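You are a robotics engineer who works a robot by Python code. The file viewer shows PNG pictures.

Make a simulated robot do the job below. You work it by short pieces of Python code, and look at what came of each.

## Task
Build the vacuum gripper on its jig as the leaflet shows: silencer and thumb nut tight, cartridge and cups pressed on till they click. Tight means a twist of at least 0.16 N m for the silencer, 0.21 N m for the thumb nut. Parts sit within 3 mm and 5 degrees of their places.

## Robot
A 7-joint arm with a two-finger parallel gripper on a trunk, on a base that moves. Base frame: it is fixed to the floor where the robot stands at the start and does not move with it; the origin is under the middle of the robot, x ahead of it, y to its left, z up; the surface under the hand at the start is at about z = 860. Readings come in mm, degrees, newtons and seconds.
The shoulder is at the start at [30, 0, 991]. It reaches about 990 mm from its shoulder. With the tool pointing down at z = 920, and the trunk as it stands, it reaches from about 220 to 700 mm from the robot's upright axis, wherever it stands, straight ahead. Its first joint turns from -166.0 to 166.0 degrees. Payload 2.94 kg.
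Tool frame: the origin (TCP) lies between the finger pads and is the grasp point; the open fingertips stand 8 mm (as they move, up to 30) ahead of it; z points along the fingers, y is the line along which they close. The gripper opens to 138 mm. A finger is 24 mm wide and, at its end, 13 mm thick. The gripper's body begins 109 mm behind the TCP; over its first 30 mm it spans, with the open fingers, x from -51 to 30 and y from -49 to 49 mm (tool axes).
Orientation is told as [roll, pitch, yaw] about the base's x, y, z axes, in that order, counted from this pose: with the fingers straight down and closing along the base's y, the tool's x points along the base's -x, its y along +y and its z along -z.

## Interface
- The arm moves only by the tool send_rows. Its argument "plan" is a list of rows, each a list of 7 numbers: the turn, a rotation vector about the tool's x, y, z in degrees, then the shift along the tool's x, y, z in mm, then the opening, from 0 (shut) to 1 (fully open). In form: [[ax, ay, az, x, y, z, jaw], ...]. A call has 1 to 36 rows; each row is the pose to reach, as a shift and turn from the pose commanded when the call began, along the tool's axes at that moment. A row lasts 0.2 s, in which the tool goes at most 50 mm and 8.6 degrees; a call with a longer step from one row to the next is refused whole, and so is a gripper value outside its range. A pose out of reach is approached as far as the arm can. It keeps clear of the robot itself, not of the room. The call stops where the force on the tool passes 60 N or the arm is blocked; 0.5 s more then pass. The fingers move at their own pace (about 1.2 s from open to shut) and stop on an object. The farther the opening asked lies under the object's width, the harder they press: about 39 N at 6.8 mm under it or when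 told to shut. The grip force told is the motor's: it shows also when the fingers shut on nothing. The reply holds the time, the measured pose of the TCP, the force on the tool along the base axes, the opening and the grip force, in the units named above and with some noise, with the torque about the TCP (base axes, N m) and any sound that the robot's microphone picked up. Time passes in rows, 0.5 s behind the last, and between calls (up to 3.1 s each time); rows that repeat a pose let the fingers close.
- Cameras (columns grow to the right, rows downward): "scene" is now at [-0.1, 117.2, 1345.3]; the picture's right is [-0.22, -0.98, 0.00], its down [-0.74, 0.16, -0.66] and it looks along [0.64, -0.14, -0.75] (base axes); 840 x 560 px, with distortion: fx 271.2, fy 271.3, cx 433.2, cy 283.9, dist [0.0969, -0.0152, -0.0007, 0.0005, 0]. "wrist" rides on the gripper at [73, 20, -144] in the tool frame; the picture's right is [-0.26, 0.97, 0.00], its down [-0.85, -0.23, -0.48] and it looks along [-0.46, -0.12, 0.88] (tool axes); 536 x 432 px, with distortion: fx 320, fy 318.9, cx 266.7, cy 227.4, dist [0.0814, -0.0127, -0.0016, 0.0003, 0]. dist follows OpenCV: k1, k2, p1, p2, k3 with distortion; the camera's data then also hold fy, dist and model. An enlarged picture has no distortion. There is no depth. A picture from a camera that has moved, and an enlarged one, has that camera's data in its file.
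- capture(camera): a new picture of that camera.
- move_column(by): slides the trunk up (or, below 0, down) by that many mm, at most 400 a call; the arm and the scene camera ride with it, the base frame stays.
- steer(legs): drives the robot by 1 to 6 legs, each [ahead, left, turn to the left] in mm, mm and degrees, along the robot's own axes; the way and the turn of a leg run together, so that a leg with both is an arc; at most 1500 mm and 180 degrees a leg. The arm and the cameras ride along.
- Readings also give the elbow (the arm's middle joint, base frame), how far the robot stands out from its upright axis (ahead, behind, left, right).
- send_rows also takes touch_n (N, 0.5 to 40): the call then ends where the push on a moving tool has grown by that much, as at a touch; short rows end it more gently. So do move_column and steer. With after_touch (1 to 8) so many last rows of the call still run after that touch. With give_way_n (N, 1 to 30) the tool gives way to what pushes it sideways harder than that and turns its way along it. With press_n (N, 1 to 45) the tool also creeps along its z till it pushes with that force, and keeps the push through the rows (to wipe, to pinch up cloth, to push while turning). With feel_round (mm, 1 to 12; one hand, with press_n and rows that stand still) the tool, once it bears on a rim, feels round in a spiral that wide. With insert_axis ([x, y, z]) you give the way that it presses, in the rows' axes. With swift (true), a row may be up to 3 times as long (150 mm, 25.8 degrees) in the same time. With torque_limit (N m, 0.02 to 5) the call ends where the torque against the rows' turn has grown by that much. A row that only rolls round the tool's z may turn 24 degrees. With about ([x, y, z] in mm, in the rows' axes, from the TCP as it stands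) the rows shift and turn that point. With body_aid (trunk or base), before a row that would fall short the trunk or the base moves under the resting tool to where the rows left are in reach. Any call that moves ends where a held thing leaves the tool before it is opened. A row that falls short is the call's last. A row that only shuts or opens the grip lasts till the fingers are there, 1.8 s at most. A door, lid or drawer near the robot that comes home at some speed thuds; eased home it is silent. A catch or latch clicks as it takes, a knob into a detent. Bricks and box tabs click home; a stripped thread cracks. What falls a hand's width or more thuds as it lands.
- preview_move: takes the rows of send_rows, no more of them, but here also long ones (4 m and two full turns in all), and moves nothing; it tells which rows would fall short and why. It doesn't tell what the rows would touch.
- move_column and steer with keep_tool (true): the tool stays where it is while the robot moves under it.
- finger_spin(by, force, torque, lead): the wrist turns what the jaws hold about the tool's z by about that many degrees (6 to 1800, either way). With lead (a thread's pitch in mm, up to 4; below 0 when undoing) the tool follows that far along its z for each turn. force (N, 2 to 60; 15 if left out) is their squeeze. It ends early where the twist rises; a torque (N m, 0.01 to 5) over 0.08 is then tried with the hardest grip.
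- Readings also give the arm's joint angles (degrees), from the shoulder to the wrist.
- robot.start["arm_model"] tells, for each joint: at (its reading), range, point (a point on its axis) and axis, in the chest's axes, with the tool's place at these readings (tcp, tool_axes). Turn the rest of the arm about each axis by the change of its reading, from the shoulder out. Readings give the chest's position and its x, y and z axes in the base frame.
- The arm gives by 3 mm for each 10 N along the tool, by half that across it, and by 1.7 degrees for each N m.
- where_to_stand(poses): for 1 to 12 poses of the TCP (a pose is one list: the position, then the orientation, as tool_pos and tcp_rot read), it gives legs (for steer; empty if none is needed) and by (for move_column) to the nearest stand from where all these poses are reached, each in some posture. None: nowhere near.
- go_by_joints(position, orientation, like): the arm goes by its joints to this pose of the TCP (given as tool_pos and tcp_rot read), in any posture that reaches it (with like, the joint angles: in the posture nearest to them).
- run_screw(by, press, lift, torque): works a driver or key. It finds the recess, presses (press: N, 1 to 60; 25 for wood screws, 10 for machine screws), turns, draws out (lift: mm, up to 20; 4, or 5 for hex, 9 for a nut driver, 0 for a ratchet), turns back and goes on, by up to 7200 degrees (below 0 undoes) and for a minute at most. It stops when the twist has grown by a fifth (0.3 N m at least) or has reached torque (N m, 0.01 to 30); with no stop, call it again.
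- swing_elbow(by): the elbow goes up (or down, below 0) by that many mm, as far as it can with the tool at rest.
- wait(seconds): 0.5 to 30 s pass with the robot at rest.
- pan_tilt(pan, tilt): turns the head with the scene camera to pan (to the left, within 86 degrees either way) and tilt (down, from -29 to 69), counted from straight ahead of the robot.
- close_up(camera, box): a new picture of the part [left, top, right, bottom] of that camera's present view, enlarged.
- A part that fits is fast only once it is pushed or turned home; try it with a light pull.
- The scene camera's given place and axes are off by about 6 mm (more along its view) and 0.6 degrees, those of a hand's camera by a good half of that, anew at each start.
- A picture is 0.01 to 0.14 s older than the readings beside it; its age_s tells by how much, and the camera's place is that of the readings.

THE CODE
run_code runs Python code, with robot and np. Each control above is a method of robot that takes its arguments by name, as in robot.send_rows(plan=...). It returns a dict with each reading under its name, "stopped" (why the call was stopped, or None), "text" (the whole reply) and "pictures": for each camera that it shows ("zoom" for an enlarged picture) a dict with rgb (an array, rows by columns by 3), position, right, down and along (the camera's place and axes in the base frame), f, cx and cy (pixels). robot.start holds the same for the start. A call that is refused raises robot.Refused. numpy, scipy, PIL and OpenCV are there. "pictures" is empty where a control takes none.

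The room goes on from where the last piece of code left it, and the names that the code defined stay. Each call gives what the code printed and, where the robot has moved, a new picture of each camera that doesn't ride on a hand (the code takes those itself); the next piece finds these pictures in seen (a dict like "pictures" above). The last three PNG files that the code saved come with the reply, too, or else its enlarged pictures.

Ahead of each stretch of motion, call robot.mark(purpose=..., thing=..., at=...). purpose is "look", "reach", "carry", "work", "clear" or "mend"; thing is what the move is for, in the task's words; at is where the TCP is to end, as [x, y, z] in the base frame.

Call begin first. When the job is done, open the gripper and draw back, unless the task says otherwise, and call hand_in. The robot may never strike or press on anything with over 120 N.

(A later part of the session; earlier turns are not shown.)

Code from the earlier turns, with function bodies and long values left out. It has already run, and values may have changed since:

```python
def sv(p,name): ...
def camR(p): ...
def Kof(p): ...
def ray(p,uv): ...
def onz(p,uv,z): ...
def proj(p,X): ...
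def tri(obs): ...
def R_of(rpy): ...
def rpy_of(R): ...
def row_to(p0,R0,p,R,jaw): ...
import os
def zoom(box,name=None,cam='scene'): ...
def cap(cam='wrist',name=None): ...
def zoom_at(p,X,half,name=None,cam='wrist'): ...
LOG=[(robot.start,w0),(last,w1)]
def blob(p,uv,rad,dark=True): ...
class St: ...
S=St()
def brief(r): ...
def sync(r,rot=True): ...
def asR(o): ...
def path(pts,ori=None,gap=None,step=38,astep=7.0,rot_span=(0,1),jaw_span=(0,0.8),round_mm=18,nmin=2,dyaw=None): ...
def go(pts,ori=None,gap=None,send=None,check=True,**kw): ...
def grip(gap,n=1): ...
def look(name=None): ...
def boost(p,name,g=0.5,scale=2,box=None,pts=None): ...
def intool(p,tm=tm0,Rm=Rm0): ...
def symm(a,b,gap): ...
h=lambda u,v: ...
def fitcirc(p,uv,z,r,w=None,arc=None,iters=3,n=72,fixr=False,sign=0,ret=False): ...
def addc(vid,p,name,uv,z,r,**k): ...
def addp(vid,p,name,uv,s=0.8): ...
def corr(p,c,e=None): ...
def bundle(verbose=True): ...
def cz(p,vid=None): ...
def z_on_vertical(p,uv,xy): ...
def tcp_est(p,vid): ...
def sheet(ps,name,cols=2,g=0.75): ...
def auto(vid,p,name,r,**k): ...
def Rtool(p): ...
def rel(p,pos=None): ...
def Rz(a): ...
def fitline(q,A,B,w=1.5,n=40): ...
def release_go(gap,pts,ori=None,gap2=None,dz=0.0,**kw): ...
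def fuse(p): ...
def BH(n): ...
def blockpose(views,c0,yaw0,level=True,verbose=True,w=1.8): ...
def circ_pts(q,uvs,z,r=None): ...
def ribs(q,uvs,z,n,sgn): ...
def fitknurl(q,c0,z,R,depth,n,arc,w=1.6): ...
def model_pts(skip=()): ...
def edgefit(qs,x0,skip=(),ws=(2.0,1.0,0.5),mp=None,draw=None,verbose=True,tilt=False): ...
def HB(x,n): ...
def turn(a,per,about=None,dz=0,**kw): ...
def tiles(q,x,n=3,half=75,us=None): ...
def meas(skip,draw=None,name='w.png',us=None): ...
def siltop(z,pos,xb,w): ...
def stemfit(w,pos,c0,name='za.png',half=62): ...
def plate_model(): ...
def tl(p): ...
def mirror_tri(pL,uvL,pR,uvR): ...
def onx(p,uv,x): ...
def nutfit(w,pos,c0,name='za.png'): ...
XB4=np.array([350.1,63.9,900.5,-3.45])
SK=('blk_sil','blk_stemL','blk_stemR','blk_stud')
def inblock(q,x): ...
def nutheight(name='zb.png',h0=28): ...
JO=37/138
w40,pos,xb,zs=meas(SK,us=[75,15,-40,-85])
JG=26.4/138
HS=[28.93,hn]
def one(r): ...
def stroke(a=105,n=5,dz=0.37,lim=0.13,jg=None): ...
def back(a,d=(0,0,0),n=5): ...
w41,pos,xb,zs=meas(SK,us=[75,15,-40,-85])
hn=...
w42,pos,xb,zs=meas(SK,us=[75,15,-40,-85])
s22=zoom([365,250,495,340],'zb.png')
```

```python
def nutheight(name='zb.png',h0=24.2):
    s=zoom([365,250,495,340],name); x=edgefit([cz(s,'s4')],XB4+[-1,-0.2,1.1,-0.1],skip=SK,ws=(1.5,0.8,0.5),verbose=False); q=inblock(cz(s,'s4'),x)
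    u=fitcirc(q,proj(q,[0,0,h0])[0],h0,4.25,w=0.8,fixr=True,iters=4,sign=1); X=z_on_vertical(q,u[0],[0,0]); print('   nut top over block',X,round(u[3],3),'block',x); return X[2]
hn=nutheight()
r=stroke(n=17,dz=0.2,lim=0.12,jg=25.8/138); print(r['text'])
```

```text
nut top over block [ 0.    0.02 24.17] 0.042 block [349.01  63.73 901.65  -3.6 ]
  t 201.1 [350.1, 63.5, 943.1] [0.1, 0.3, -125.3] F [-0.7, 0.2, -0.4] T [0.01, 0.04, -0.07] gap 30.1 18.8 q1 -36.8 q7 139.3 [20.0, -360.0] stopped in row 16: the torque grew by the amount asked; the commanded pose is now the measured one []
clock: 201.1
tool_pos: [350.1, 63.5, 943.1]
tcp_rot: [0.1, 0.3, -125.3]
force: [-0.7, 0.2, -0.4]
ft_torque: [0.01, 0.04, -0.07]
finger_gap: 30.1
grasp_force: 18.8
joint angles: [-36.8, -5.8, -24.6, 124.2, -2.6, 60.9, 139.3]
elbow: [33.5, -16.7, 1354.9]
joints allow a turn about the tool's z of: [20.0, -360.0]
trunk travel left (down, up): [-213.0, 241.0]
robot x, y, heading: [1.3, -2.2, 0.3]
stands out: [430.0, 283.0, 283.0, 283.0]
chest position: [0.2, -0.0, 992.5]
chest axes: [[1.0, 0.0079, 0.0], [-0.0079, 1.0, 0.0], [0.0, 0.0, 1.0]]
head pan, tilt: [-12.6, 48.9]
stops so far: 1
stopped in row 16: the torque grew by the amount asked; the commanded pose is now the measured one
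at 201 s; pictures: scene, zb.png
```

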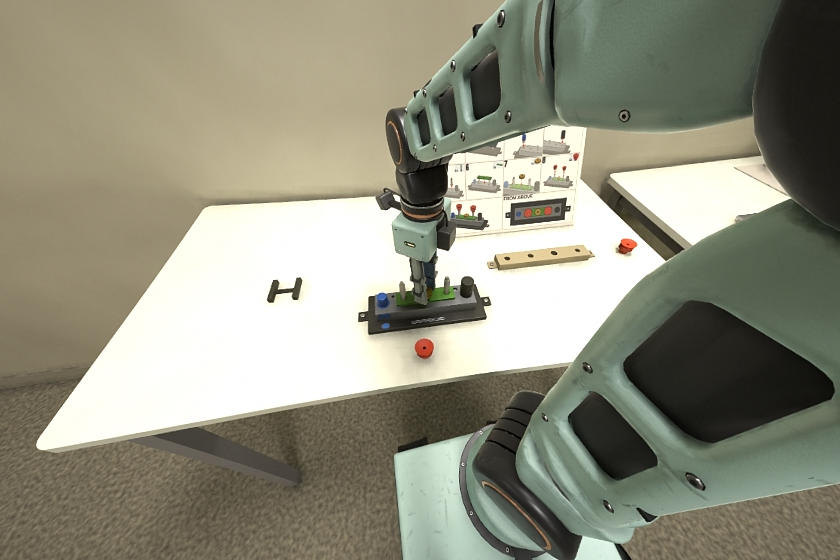

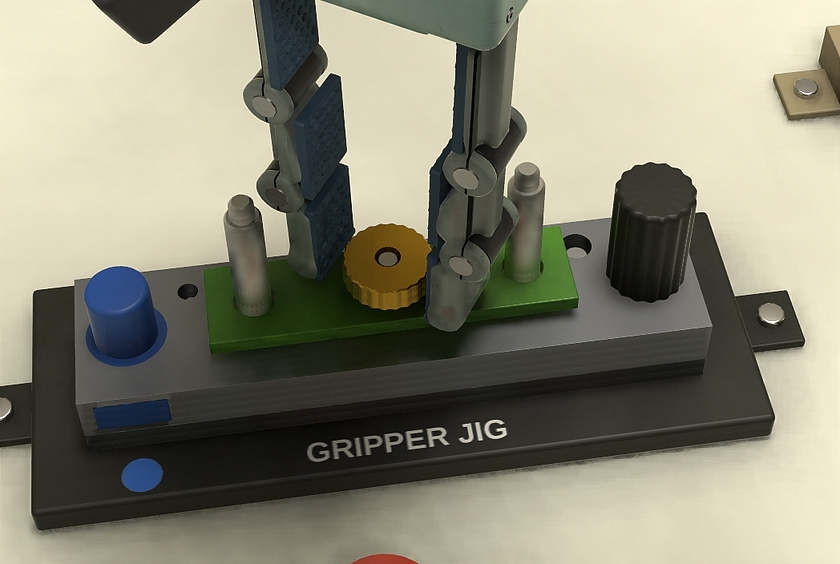

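```python
wa=zoom([215,165,325,254],None,'wrist')
JH=18/138; tz=-0.04; yaw=r['tcp_rot'][2]; first=True
while yaw>-141:
    rows=([[0,0,0,0,0,0,JH]] if first else [])+[[0,0,0.8*(i+1),0,0,0,JH] for i in range(5)]; first=False
    r=robot.send_rows(plan=rows,torque_limit=float(max(0.06,0.30-tz))); S.jaw=JH; S.last=r; sync(r); one(r); tz=r['ft_torque'][2]; yaw=r['tcp_rot'][2]
    if r['stopped'] or tz>=0.27: break
wb=zoom([215,165,325,254],None,'wrist'); sheet([wa,wb],'za.png')
```

```text
t 202.7 [350.1, 63.5, 943.1] [0.1, 0.3, -128.9] F [0.8, -0.1, -0.1] T [0.05, -0.03, 0.12] gap 30.1 37.7 q1 -36.5 q7 142.9 [10.0, -320.0] None []
  t 204.0 [350.4, 63.3, 943.1] [0.0, 0.3, -132.8] F [-1.0, 1.5, -0.4] T [-0.01, -0.01, 0.16] gap 30.1 37.6 q1 -36.0 q7 146.8 [10.0, -360.0] None []
  t 205.3 [350.4, 63.3, 943.0] [-0.1, 0.3, -136.7] F [0.6, 0.2, 0.3] T [-0.08, 0.05, 0.19] gap 30.1 37.4 q1 -35.7 q7 150.5 [10.0, -360.0] None []
  t 206.5 [350.4, 63.4, 943.0] [0.0, 0.2, -140.6] F [-0.2, -1.1, -0.2] T [0.04, 0.02, 0.22] gap 30.1 37.2 q1 -35.3 q7 154.4 [0.0, -360.0] None []
  t 207.7 [350.3, 63.4, 943.0] [0.0, 0.4, -144.7] F [0.2, 0.1, 0.9] T [-0.04, 0.03, 0.23] gap 30.1 37.9 q1 -34.9 q7 158.6 [0.0, -360.0] None []
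at 208 s; pictures: scene, za.png
```

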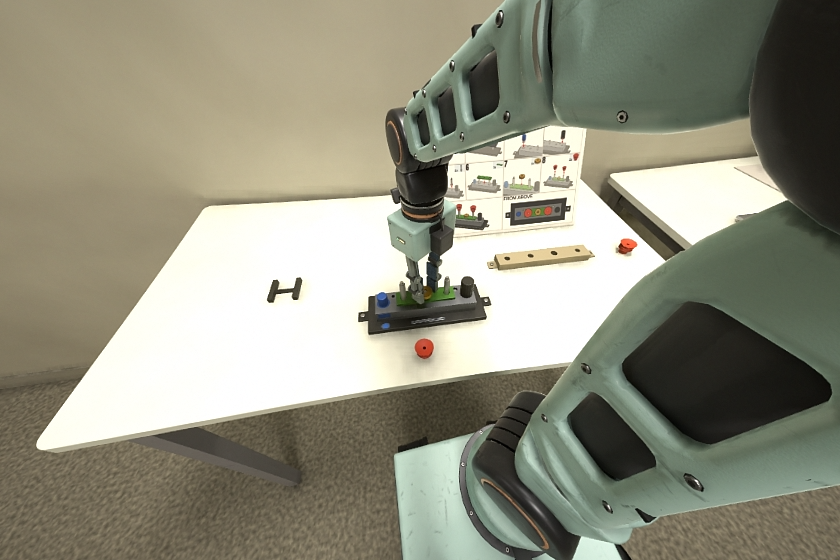

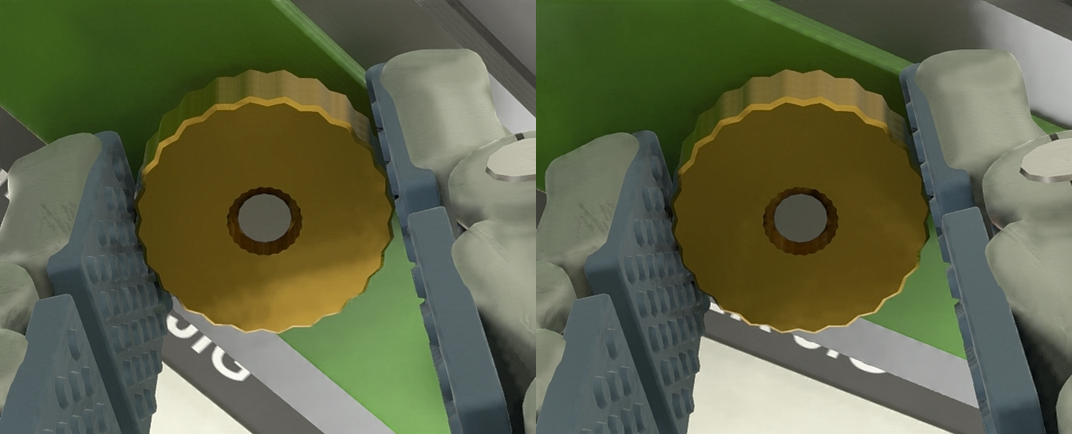

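```python
rows=[[0,0,1.0*(i+1),0,0,0,JH] for i in range(6)]
r=robot.send_rows(plan=rows,torque_limit=0.14); S.last=r; sync(r); one(r)
wc=zoom([215,165,325,254],None,'wrist'); sheet([wb,wc],'za.png')
```

```text
t 209.2 [350.3, 63.4, 943.0] [0.0, 0.3, -150.6] F [1.0, -0.8, 0.6] T [0.0, 0.03, 0.29] gap 30.1 37.1 q1 -34.3 q7 164.4 [0.0, -360.0] None []
at 209 s; pictures: scene, za.png
```

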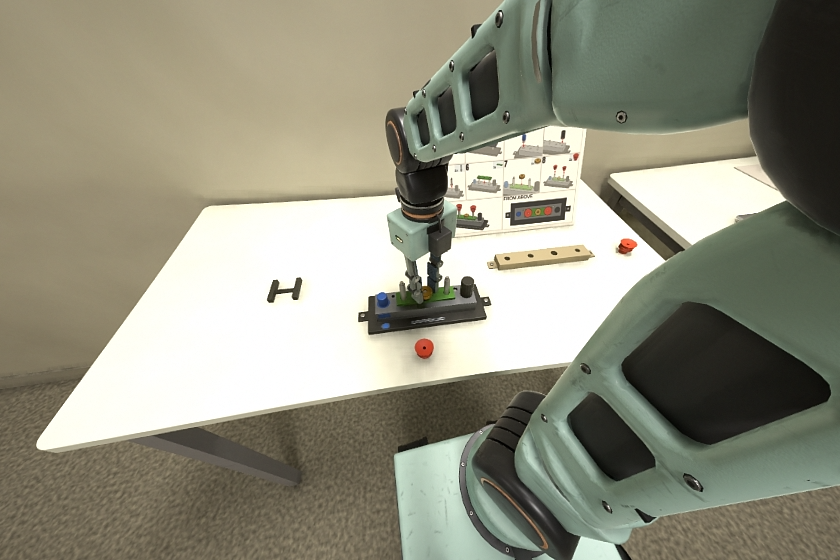

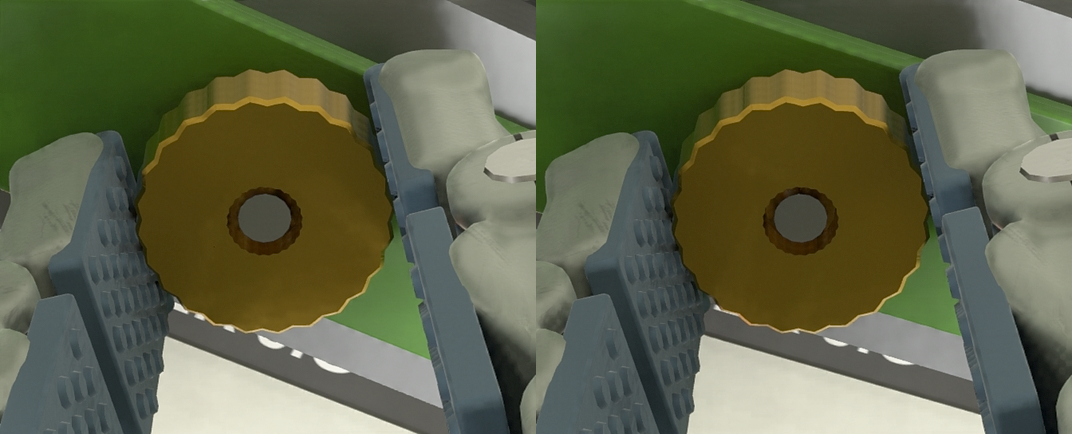

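```python
w=look(); pos=fuse(w); S.p=pos.copy(); S.R=R_of([0,0,-151.1]); p0=pos.copy(); CU=np.array([244.7,86.5,890])
robot.mark(purpose='clear',thing='thumb nut',at=[p0[0],p0[1],1000])
r=grip(38)
robot.mark(purpose='reach',thing='cup',at=[CU[0],CU[1],898])
r=go([[p0[0],p0[1],1002],[CU[0],CU[1],990],[CU[0],CU[1],926]],-93.6,52,round_mm=9,step=24,rot_span=(0.05,0.7),jaw_span=(0.3,0.8))
w43=look('w.png'); pos=fuse(w43); print(rpy_of(Rtool(w43)))
def cupfit(w,pos,c0,name='za.png',arc=(170,350)):
    c0=np.array(c0,float); z=zoom_at(rel(w,pos),c0-[0,0,8],60); q=rel(z,pos)
    a=fitcirc(q,proj(q,c0)[0],c0[2],17.7,w=2.5,ret=True,iters=4,arc=arc); b=fitcirc(q,proj(q,a[1]-[0,0,5])[0],c0[2]-5,3.0,w=1.2,ret=True,iters=4,sign=1)
    boost(z,name,pts=np.vstack([a[4],b[4]]),g=0.65); print('   lip',a[1],round(a[2],2),round(a[3],3),'hole',b[1],round(b[2],2),z_on_vertical(q,b[0],a[1])-a[1],'tcp',pos); return a[1],z
cc,z=cupfit(w43,pos,CU)
s23=zoom([365,250,495,340],'zb.png')
```

```text
cam in tool (cmd) [  73.43   19.94 -144.82] (read) [  73.43   19.94 -144.82]
   cmd [350.3  63.4 943. ] read [350.3  63.4 943. ] cam [349.34  64.08 943.17]
t 209.8 pos [350.3, 63.4, 943.0] rot [-0.1, 0.3, -151.2] F [1.0, 0.2, 0.8] T [0.03, 0.0, 0.0] gap 38.1 grip 0.2 q [-34.2, -5.7, -22.1, 124.2, -2.4, 60.8, 165.0] stop None
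  >> mean force: [0.4, 0.14, 0.23]
  >> joints allow a turn about the tool's z of: [0.0, -360.0]
  >> stops so far: 1
t 212.7 pos [243.8, 85.4, 924.7] rot [0.1, 0.2, -93.5] F [-0.1, 0.0, -1.2] T [0.03, 0.02, -0.03] gap 50.3 grip 0.2 q [-46.9, -21.6, -20.2, 140.0, -8.3, 60.5, 126.2] stop None
  >> joints allow a turn about the tool's z of: [50.0, -360.0]
  >> stops so far: 1
   rows 12 cmd [244.7  86.5 926. ] read-cmd [-0.9 -1.1 -1.3]
   cam in tool (cmd) [  72.47   19.49 -143.5 ] (read) [  74.09   20.7  -144.51]
   cmd [244.7  86.5 926. ] read [243.8  85.4 924.7] cam [243.16  86.96 924.49]
[  0.09   0.22 -93.65]
   lip [245.04  86.96 890.  ] 17.85 0.024 hole [244.86  86.34 885.  ] 2.95 [ 0.   -0.   -3.45] tcp [243.89  86.29 925.06]
at 213 s; pictures: scene, w.png, za.png, zb.png
```

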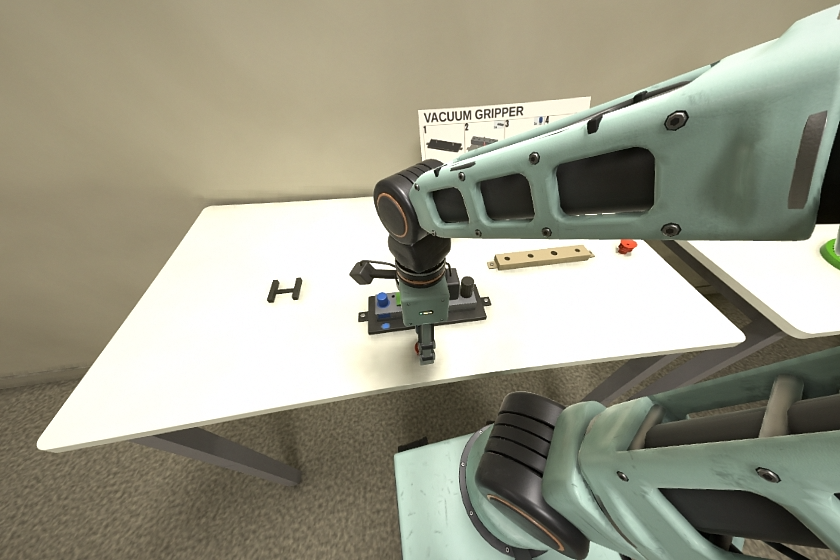

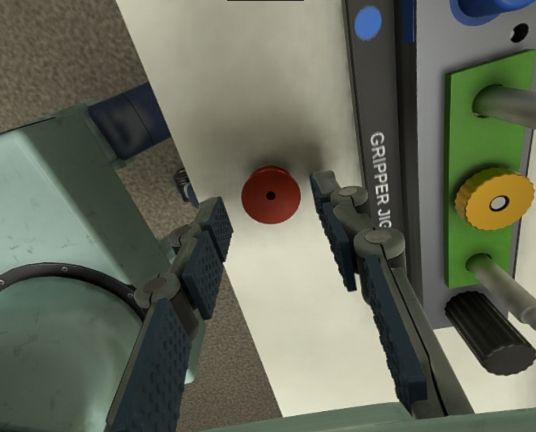

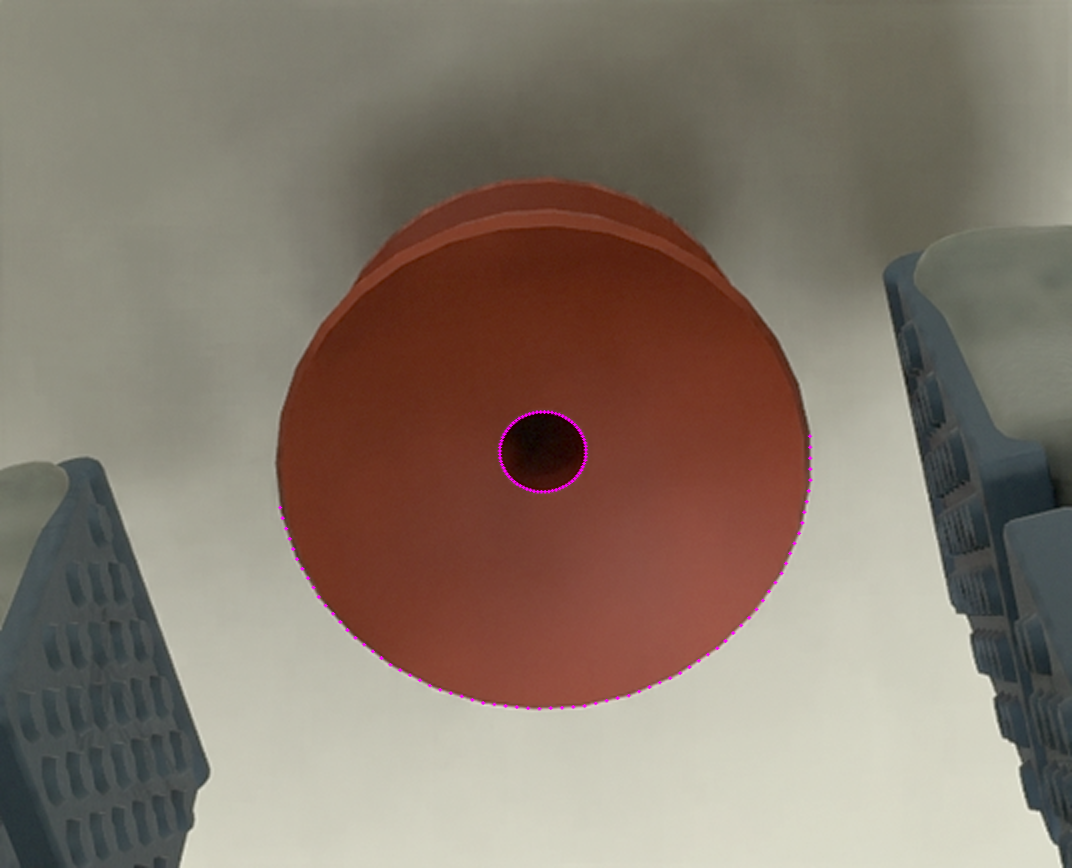

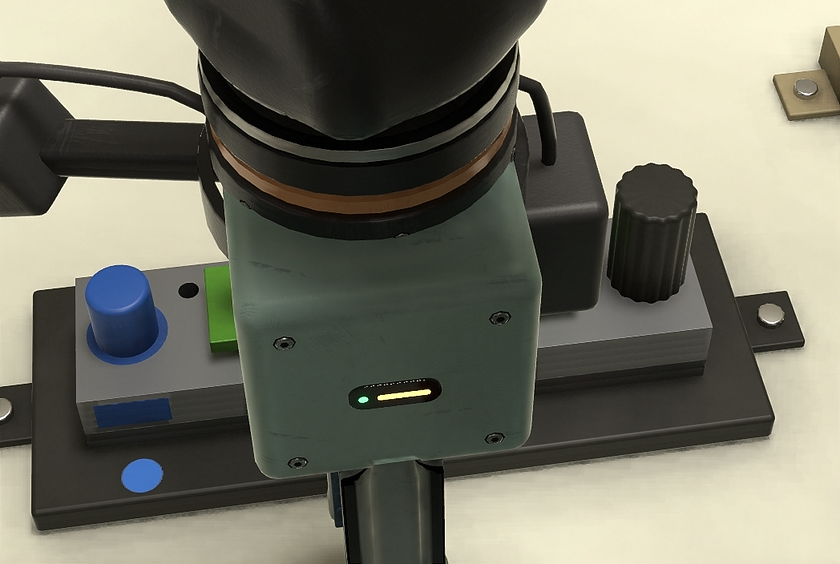

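```python
S.p=pos.copy()
r=go([[cc[0]-0.2,cc[1]-0.2,901]],None,46,step=14)
r=grip(22)
w44=look('w.png'); pos=fuse(w44); print(rpy_of(Rtool(w44))); cc,z=cupfit(w44,pos,np.r_[pos[:2],890],arc=(195,325))
```

```text
t 213.4 pos [244.9, 88.2, 901.0] rot [0.1, 0.2, -93.5] F [0.2, -0.4, 0.4] T [0.01, -0.01, -0.01] gap 45.6 grip 0.1 q [-46.6, -19.0, -20.9, 142.6, -7.9, 55.3, 125.4] stop None
  >> joints allow a turn about the tool's z of: [50.0, -360.0]
  >> stops so far: 1
   rows 2 cmd [244.84  86.76 901.  ] read-cmd [0.06 1.44 0.  ]
t 214.2 pos [244.9, 88.2, 901.1] rot [0.1, 0.2, -93.5] F [-0.7, 0.3, 0.2] T [0.02, 0.0, -0.01] gap 34.9 grip 38.3 q [-46.6, -19.0, -20.8, 142.6, -8.0, 55.3, 125.4] stop None
  >> mean force: [-0.03, 0.24, 0.15]
  >> joints allow a turn about the tool's z of: [50.0, -360.0]
  >> stops so far: 1
   cam in tool (cmd) [  72.71   21.04 -146.3 ] (read) [  71.74   21.45 -145.91]
   cmd [244.84  86.76 901.  ] read [244.9  88.2 901.1] cam [244.88  87.36 902.28]
[  0.13   0.21 -93.7 ]
   lip [244.89  86.96 890.  ] 17.7 0.024 hole [244.72  86.5  885.  ] 2.96 [-0.02  0.01 -3.99] tcp [244.87  87.44 901.46]
at 214 s; pictures: scene, w.png, za.png
```

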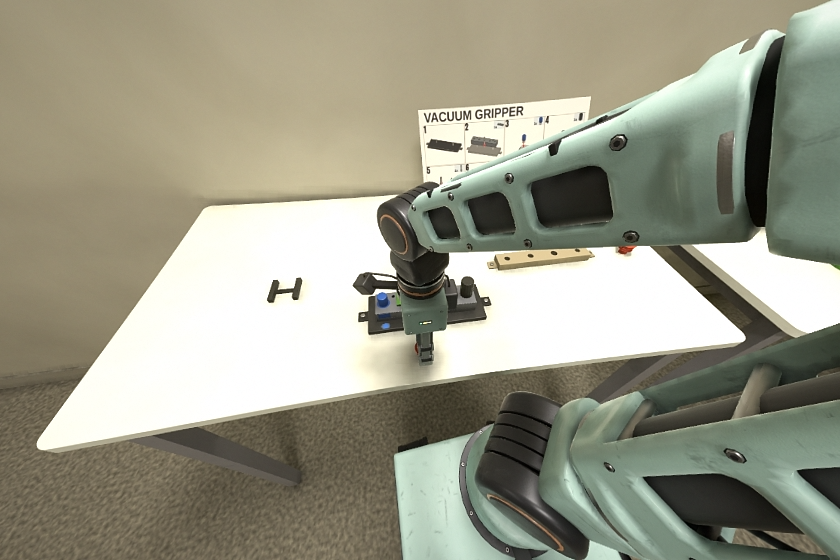

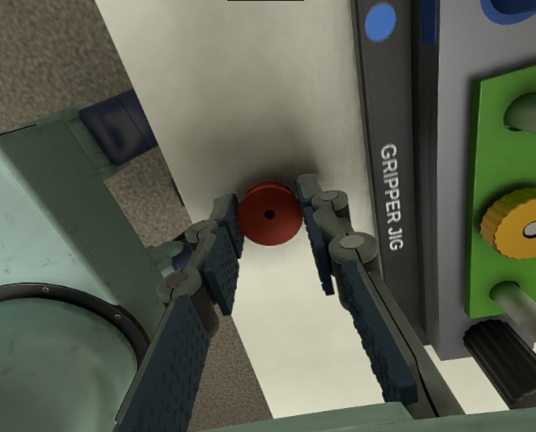

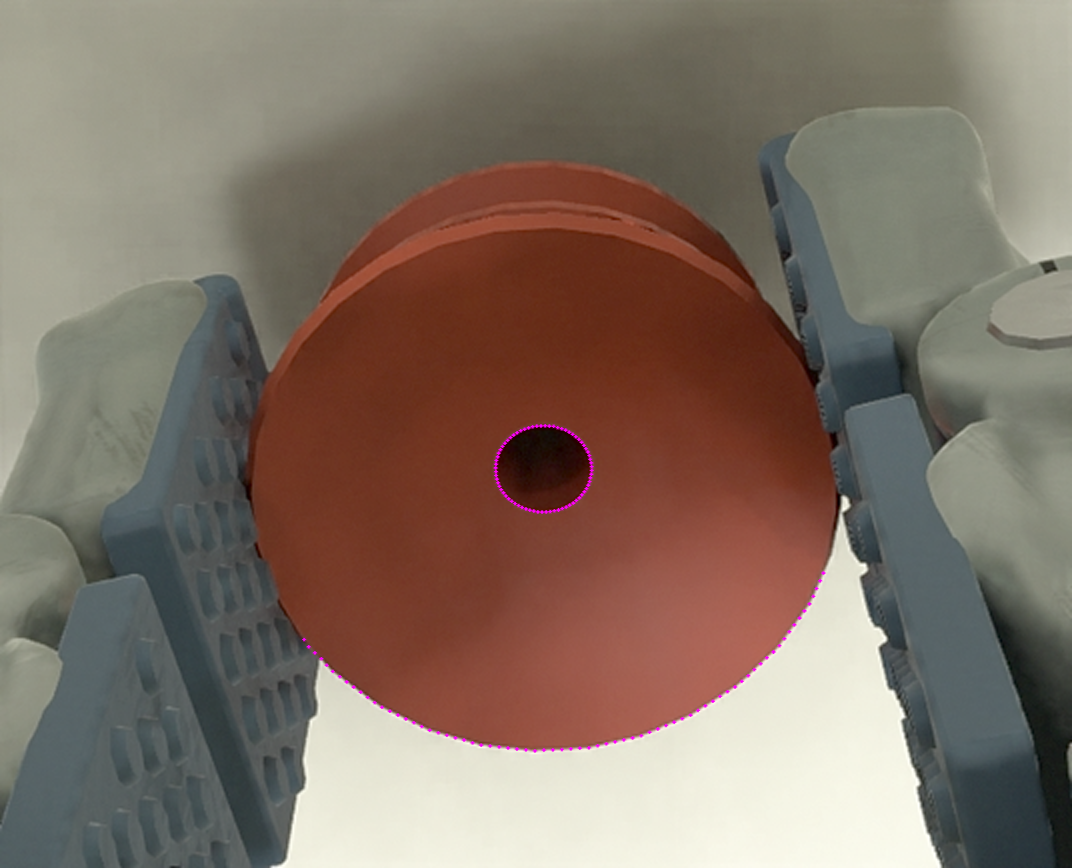

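```python
Rt=Rtool(w44); CO=Rt.T@(cc-pos); zc0=z; print(CO); XB4=np.array([349.8,64.0,900.4,-3.6])
# stem tips in the block's frame, from the last clear pictures
qs=inblock(cz(s22,'s4'),np.array([349.01,63.73,901.65,-3.6]))
for u in (45,-45): print(fitcirc(qs,proj(qs,[0,u,59.6])[0],59.6,2.8,w=0.7))
t=HB(XB4,'blk_stemL')-R_of([0,0,-42])@CO; S.p=pos.copy(); p0=pos.copy()
robot.mark(purpose='carry',thing='cup',at=[t[0],t[1],995])
r=go([[p0[0],p0[1],945],[305,100,1022],[t[0],t[1],1022],[t[0],t[1],1009]],-42,round_mm=6,step=26,rot_span=(0.1,0.85))
w45,pos,xb,zs=meas(SK,us=[85,30,-25,-80]); cc,z=cupfit(w45,pos,pos+Rtool(w45)@CO,arc=(247,377)); print('cup-stem',cc-HB(xb,'blk_stemL'),rpy_of(Rtool(w45)))
s24=zoom([350,235,470,320],'zb.png')
```

```text
[-0.52  0.02 11.46]
(array([239.71, 200.62]), array([-0.27, 44.99, 59.6 ]), np.float64(2.80086909449398), 0.06119330915486243)
(array([526.96, 168.01]), array([ -0.13, -44.88,  59.6 ]), np.float64(2.805343727748426), 0.0447244772660762)
t 216.7 pos [354.4, 107.7, 1007.1] rot [0.5, -0.2, -42.0] F [-0.6, 0.0, -0.3] T [-0.02, 0.0, -0.01] gap 34.9 grip 39.4 q [-59.3, -8.1, -37.4, 114.0, -5.2, 71.9, 66.1] stop None
  >> joints allow a turn about the tool's z of: [100.0, -300.0]
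  >> stops so far: 1
   rows 10 cmd [ 352.22  109.24 1009.  ] read-cmd [ 2.18 -1.54 -1.9 ]
   cam in tool (cmd) [  70.13   19.42 -143.9 ] (read) [  72.27   20.38 -145.88]
   cmd [ 352.22  109.24 1009.  ] read [ 354.4  107.7 1007.1] cam [ 353.91  107.7  1008.35]
   fit [349.39  64.31 900.72  -3.99] {'bigdow': (22, 0.1), 'cart': (43, -0.06), 'end-1': (36, 0.01), 'end1': (62, 0.02), 'side-1': (261, -0.0), 'side1': (111, 0.0), 'smdow': (89, -0.05)}
   lip [354.09 107.86 996.69] 17.67 0.026 hole [354.3  107.5  991.69] 2.96 [-0.03 -0.02 -4.17] tcp [ 353.51  108.21 1008.15]
cup-stem [ 1.57 -1.34 95.97] [  0.43  -0.23 -42.01]
at 217 s; pictures: scene, w.png, za.png, zb.png
```

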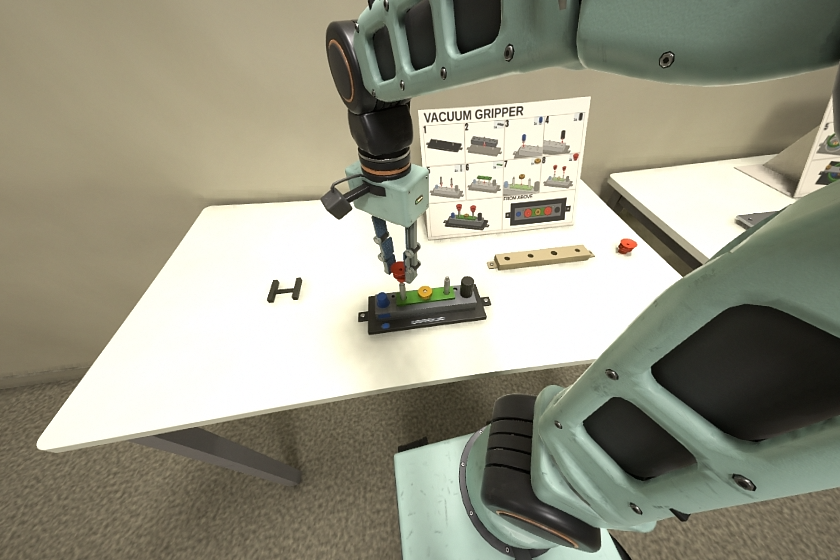

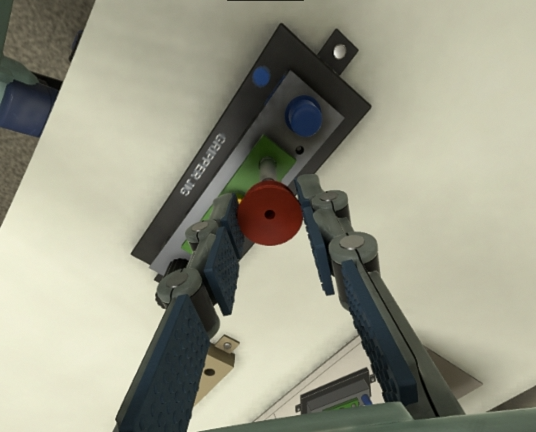

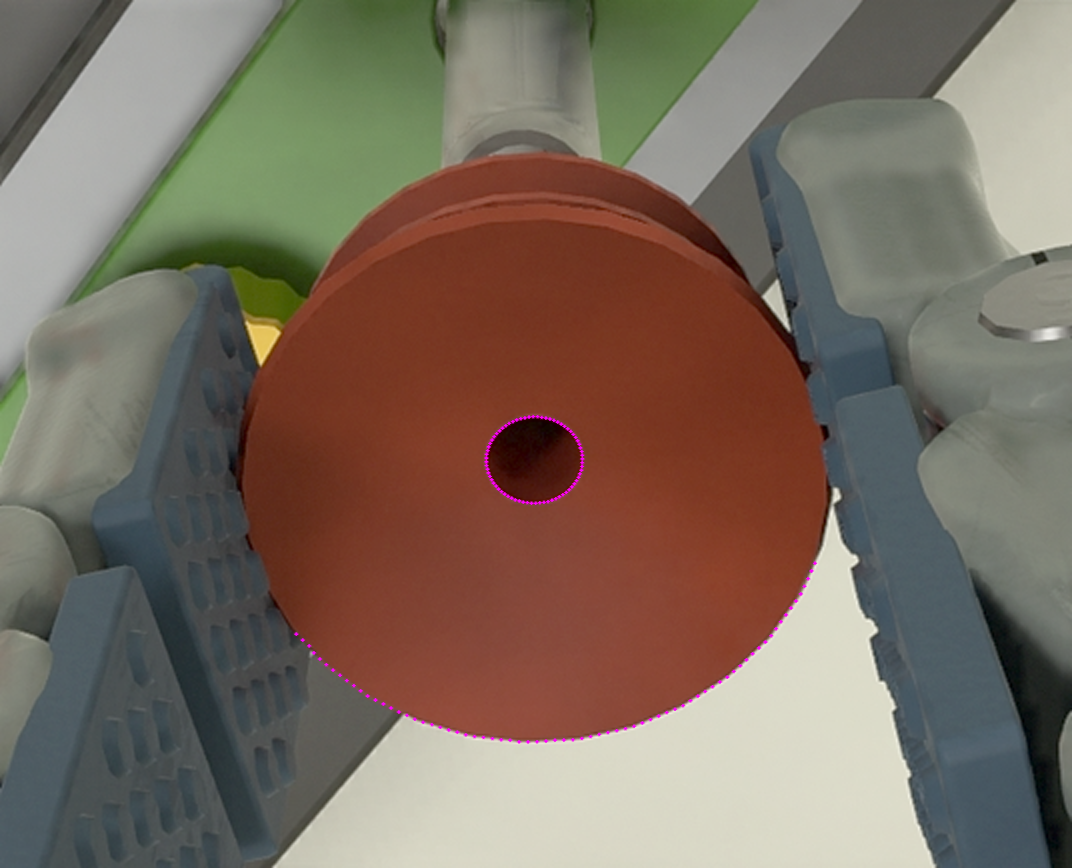

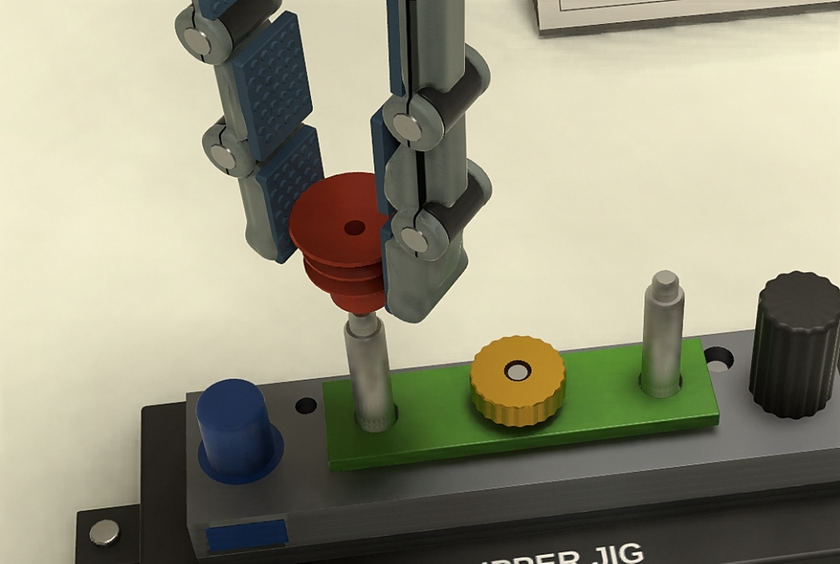

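```python
def cupcheck(s,z,pos,xb,cc,u):
    sb=zoom([365,250,495,340]); xbs=edgefit([cz(sb,'s4')],XB4+[-0.8,-0.2,1.2,-0.2],skip=SK,ws=(2,1,0.5))
    qs=inblock(cz(s,'s4'),xbs); qw=inblock(rel(z,pos),xb); c=Rz(xb[3]).T@(cc-xb[:3]); hc=c-[0,0,4]
    a=fitcirc(qs,proj(qs,hc)[0],hc[2],2.96,w=1.0,sign=1); b=fitcirc(qw,proj(qw,hc)[0],hc[2],2.96,w=1.0,sign=1); X,res=tri([(qs,a[0]),(qw,b[0])])
    nk=fitcirc(qs,proj(qs,X-[0,0,26])[0],X[2]-26,9.3,w=1.2,arc=(115,235)); print('   wrist',c-[0,u,0],'both',X-[0,u,0],res,'neck',nk[1]-[0,u,0],round(nk[2],2),round(nk[3],2)); return c,X
c,X=cupcheck(s24,z,pos,xb,cc,45)
lean=(Rtool(w45)@Rtool(w44).T@np.array([0,0,-28.]))*[1,1,0]; print('lean',lean)
d=(Rz(xb[3])@(np.array([-0.15,45,0])-(c+X)/2)-lean)*[1,1,0]; print(d); assert np.linalg.norm(d)<3 and np.linalg.norm((c-X)[:2])<0.8
S.p=pos.copy(); t=pos+d
r=go([[t[0],t[1],1005.5],[t[0],t[1],992]],step=1.8,round_mm=0.5,send=dict(touch_n=4))
w46,pos,xb,zs=meas(SK,us=[85,30,-25,-80]); cc,z=cupfit(w46,pos,pos+Rtool(w46)@CO,arc=(247,377)); print('cup-stem',cc-HB(xb,'blk_stemL'),rpy_of(Rtool(w46)))
s25=zoom([350,235,470,320],'zb.png'); c,X=cupcheck(s25,z,pos,xb,cc,45)
```

```text
fit [349.24  63.52 901.68  -3.9 ] {'bigdow': (35, -0.05), 'cart': (31, -0.1), 'end-1': (45, -0.0), 'end1': (62, -0.0), 'side-1': (117, 0.05), 'side1': (83, 0.02), 'smdow': (48, -0.05)}
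   wrist [ 1.66 -1.23 95.97] both [ 1.59 -1.22 91.97] [0.03, 0.03] neck [ 1.62 -1.07 65.97] 8.92 0.04
lean [ 0.26 -0.03 -0.  ]
[-1.95  1.38 -0.  ]
t 218.9 pos [351.2, 109.3, 1000.2] rot [0.5, -0.2, -42.0] F [0.3, 0.3, 0.1] T [-0.02, -0.01, -0.01] gap 34.9 grip 38.5 q [-59.1, -8.0, -37.0, 115.5, -5.1, 70.5, 66.5] stop stopped in row 8: the force on the tool changed by as much as was asked; the commanded pose now lies on the row's line, as far along as the tool got
  >> joints allow a turn about the tool's z of: [100.0, -300.0]
  >> stops so far: 1
  >> stopped in row 8: the force on the tool changed by as much as was asked; the commanded pose now lies on the row's line, as far along as the tool got
   rows 10 cmd [ 351.2  109.3 1000.2] read-cmd [0. 0. 0.]
   cam in tool (cmd) [  72.69   19.46 -143.7 ] (read) [  72.19   20.71 -143.78]
   cmd [ 351.2  109.3 1000.2] read [ 351.2  109.3 1000.2] cam [350.86 109.45 999.33]
   fit [349.53  63.39 901.29  -3.92] {'bigdow': (19, -0.01), 'cart': (44, -0.05), 'end-1': (39, -0.02), 'end1': (62, 0.05), 'side-1': (257, 0.0), 'side1': (93, 0.0), 'smdow': (90, -0.03)}
   lip [351.68 108.95 988.45] 17.65 0.028 hole [351.87 108.62 983.45] 2.97 [-0.03 -0.02 -4.25] tcp [351.09 109.35 999.91]
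cup-stem [-0.93  0.67 87.16] [  0.37  -0.2  -42.  ]
   fit [349.2   63.51 901.67  -3.9 ] {'bigdow': (37, -0.05), 'cart': (34, -0.11), 'end-1': (46, -0.0), 'end1': (62, 0.02), 'side-1': (118, 0.03), 'side1': (81, 0.02), 'smdow': (48, -0.04)}
   wrist [-0.97  0.6  87.16] both [-1.04  0.63 83.03] [0.01, 0.01] neck [-0.57  0.68 57.03] 9.26 0.03
at 219 s; pictures: scene, w.png, za.png, zb.png
```

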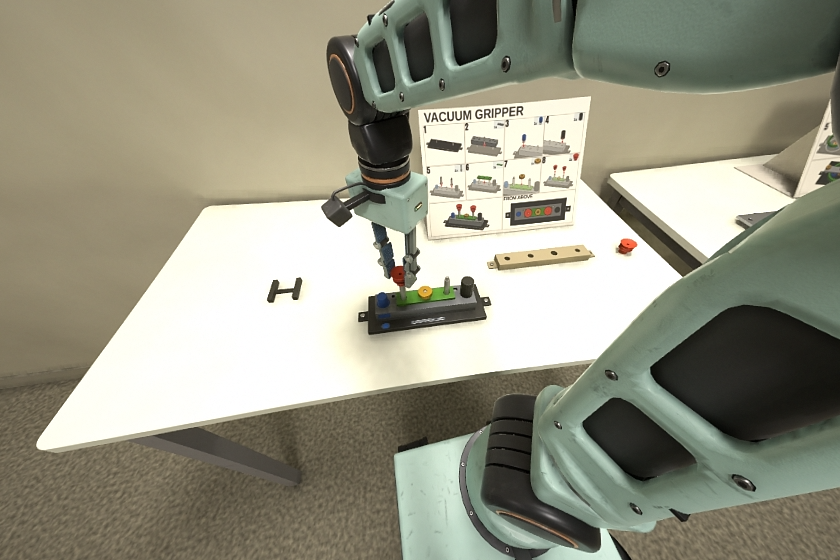

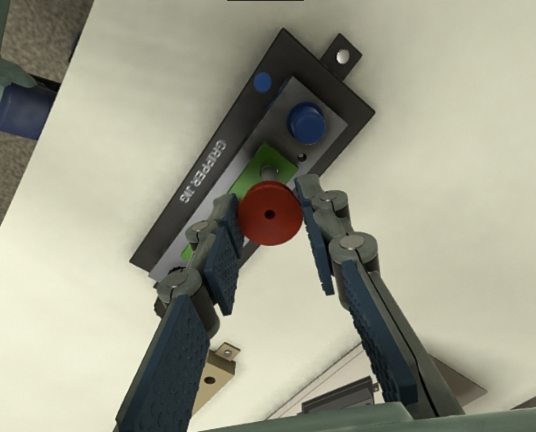

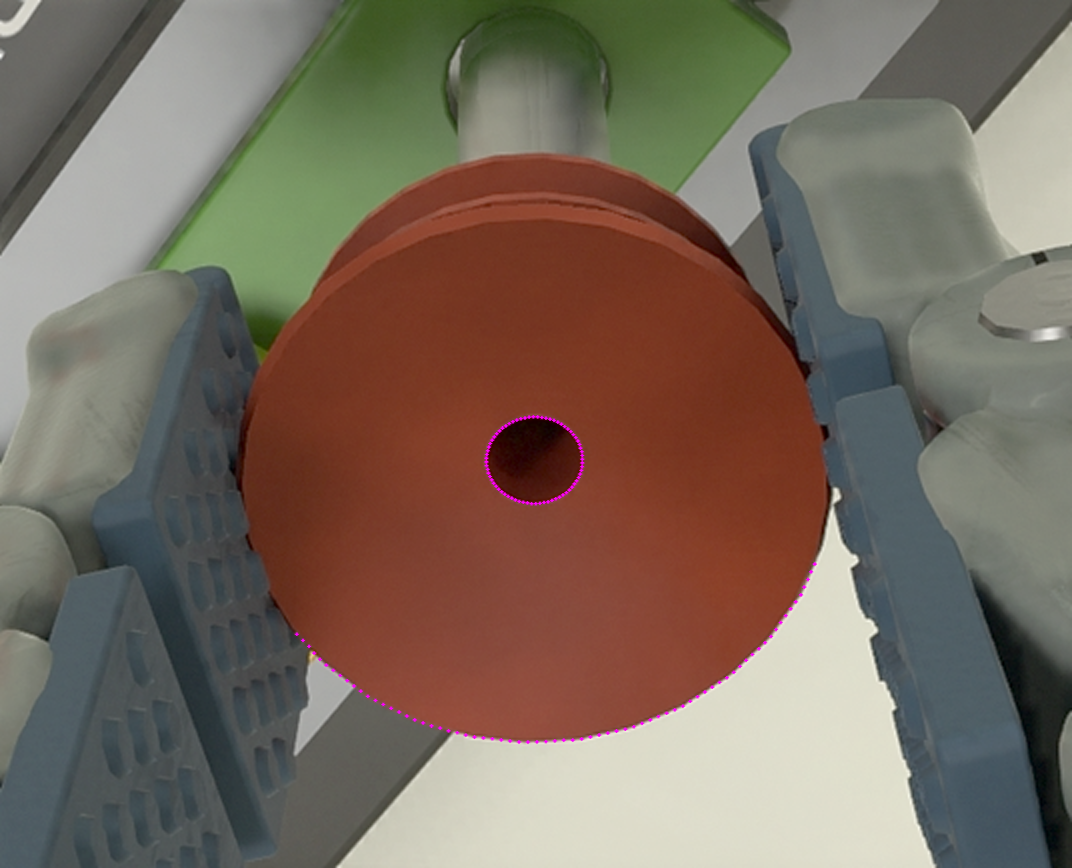

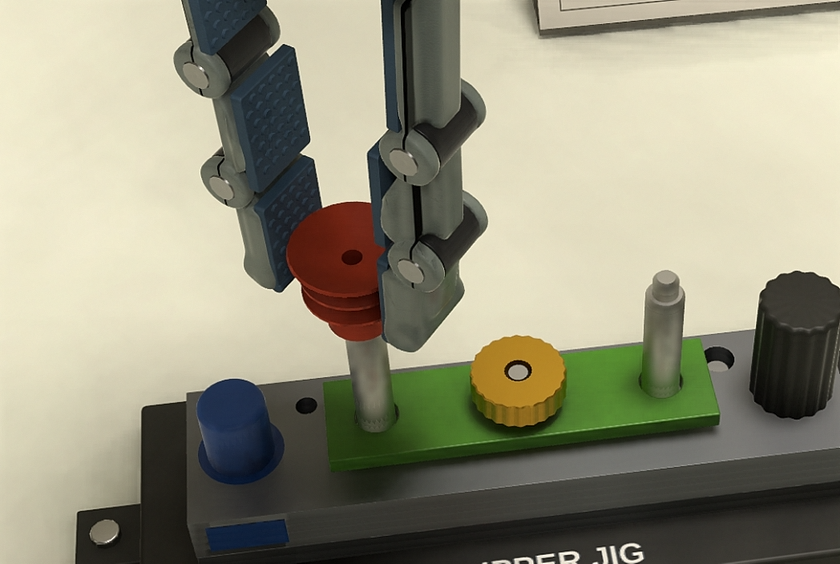

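```python
robot.mark(purpose='work',thing='cup',at=[352,109,994])
d=Rtool(w46).T@np.array([0.45,-0.45,0])
r=robot.send_rows(plan=[[0,0,0,float(d[0]),float(d[1]),0,S.jaw]]*8,press_n=25); S.last=r; brief(r); sync(r,rot=False)
w47,pos,xb,zs=meas(SK,us=[85,30,-25,-80]); cc,z=cupfit(w47,pos,pos+Rtool(w47)@CO,arc=(247,377)); print('cup-stem',cc-HB(xb,'blk_stemL'),rpy_of(Rtool(w47)))
s26=zoom([350,235,470,320],'zb.png'); c,X=cupcheck(s26,z,pos,xb,cc,45)
```

```text
t 220.6 pos [352.9, 108.2, 993.5] rot [0.6, -0.1, -42.1] F [3.7, -2.0, 22.1] T [-0.04, 0.02, -0.01] gap 34.9 grip 38.9 q [-58.7, -7.4, -37.2, 116.1, -4.6, 69.2, 65.8] stop None
  >> mean force: [1.76, -1.69, 20.13]
  >> joints allow a turn about the tool's z of: [100.0, -300.0]
  >> heard: snap
  >> stops so far: 1
   cam in tool (cmd) [  71.52   20.25 -144.5 ] (read) [  71.3    21.63 -144.41]
   cmd [352.9 108.2 993.5] read [352.9 108.2 993.5] cam [354.15 108.89 993.16]
   fit [350.47  63.4  900.46  -3.97] {'bigdow': (27, 0.05), 'cart': (42, -0.02), 'end-1': (32, -0.05), 'end1': (62, 0.02), 'side-1': (251, -0.0), 'side1': (90, 0.03), 'smdow': (89, -0.02)}
   lip [353.95 108.02 981.93] 17.7 0.028 hole [354.21 107.65 976.93] 2.96 [-0.01 -0.   -4.09] tcp [353.32 108.43 993.39]
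cup-stem [ 0.37 -0.27 81.47] [  0.72  -0.08 -42.17]
   fit [349.37  63.59 901.59  -3.83] {'bigdow': (35, 0.0), 'cart': (34, -0.11), 'end-1': (45, 0.0), 'end1': (61, -0.0), 'side-1': (123, 0.04), 'side1': (81, 0.01), 'smdow': (46, -0.03)}
   wrist [ 0.39 -0.24 81.47] both [ 0.26 -0.1  77.64] [0.06, 0.06] neck [ 0.5   0.04 51.64] 9.28 0.03
at 221 s; pictures: scene, w.png, za.png, zb.png
```

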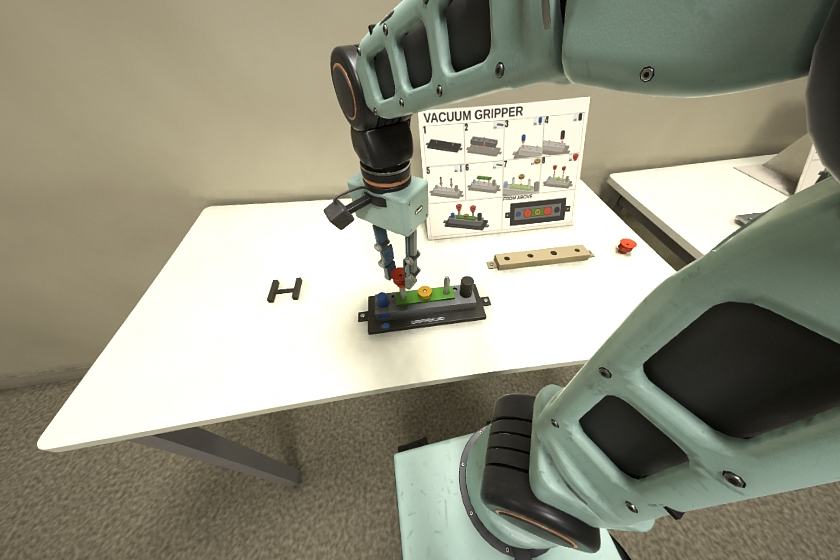

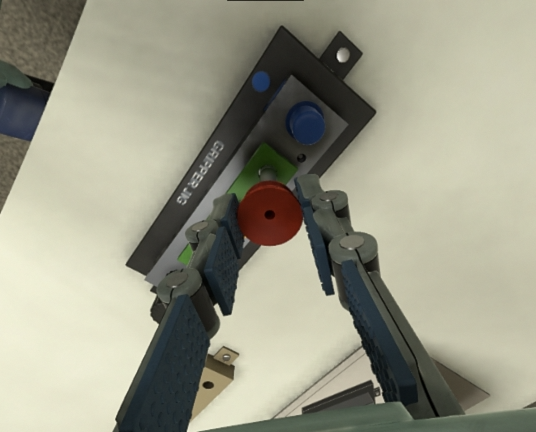

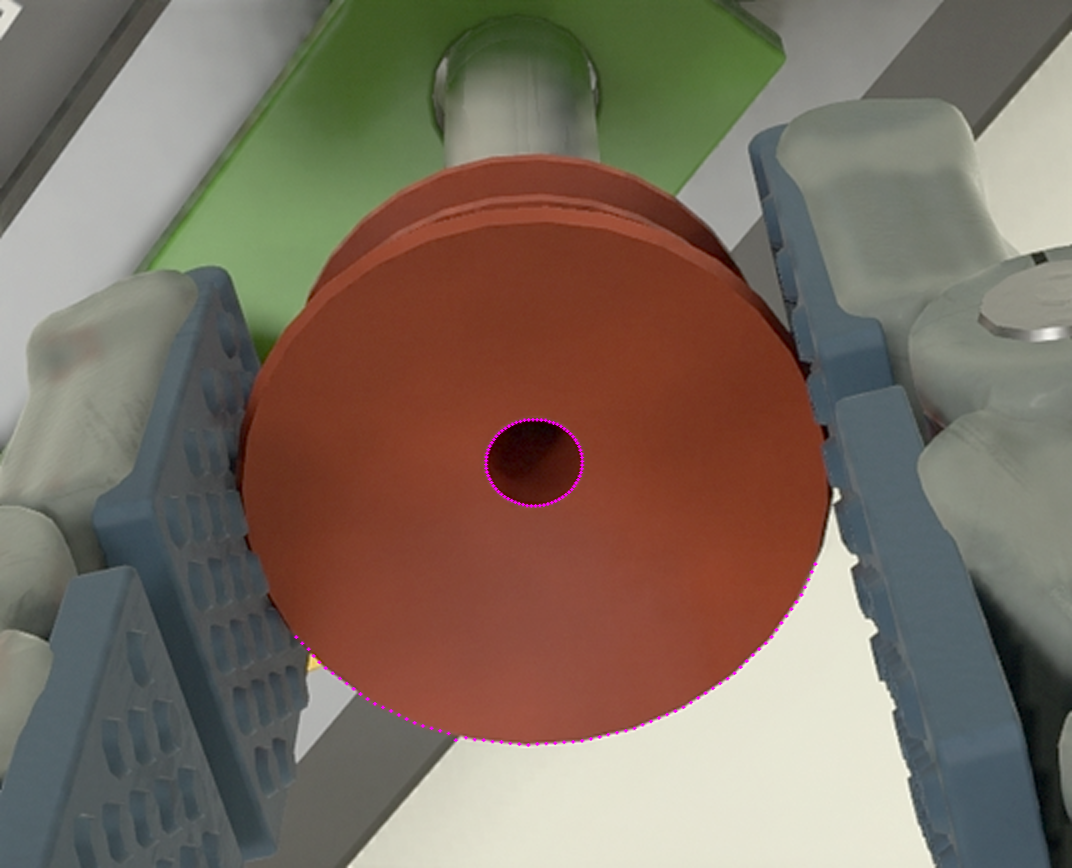

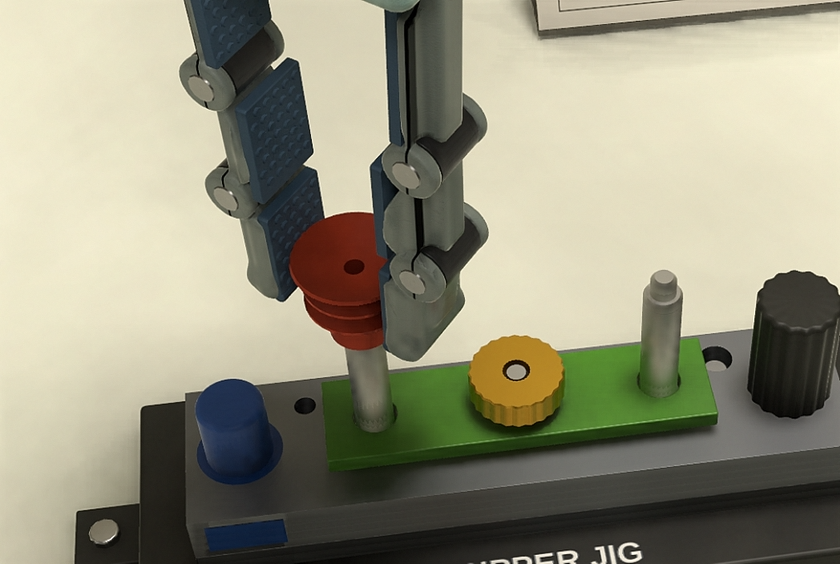

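```python
def pullcheck(F,extra=2.8,k=0.42):
    L=(F+extra)*k; rows=[[0,0,0,0,0,-L*f,S.jaw] for f in (0.3,0.6,0.85,1,1,1)]
    r=robot.send_rows(plan=rows,touch_n=min(40,F+6)); S.last=r; brief(r); sync(r,rot=False); return r
r=pullcheck(22.3)
w48,pos,xb,zs=meas(SK,us=[85,30,-25,-80]); cc,z=cupfit(w48,pos,pos+Rtool(w48)@CO,arc=(247,377)); print('cup-stem',cc-HB(xb,'blk_stemL'),rpy_of(Rtool(w48)))
os.remove('za.png')
```

```text
t 222.0 pos [352.4, 108.4, 993.5] rot [0.6, 0.0, -41.9] F [3.3, -1.3, -2.4] T [0.09, -0.18, 0.06] gap 34.9 grip 38.7 q [-58.6, -7.6, -36.9, 116.2, -4.7, 69.4, 65.8] stop None
  >> mean force: [3.73, -1.42, -2.81]
  >> joints allow a turn about the tool's z of: [100.0, -300.0]
  >> stops so far: 1
   cam in tool (cmd) [  71.3    20.31 -144.6 ] (read) [  71.27   21.94 -144.38]
   cmd [352.4 108.4 993.5] read [352.4 108.4 993.5] cam [353.71 109.12 993.16]
   fit [350.1   63.58 900.47  -3.7 ] {'bigdow': (30, 0.02), 'cart': (42, -0.03), 'end-1': (33, -0.06), 'end1': (62, 0.02), 'side-1': (246, 0.0), 'side1': (85, 0.02), 'smdow': (87, -0.03)}
   lip [353.43 108.23 981.93] 17.71 0.029 hole [353.69 107.86 976.93] 2.96 [ 0.    0.   -4.08] tcp [352.84 108.64 993.39]
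cup-stem [ 0.43 -0.27 81.46] [  0.62   0.02 -41.95]
at 222 s; pictures: scene, w.png
```

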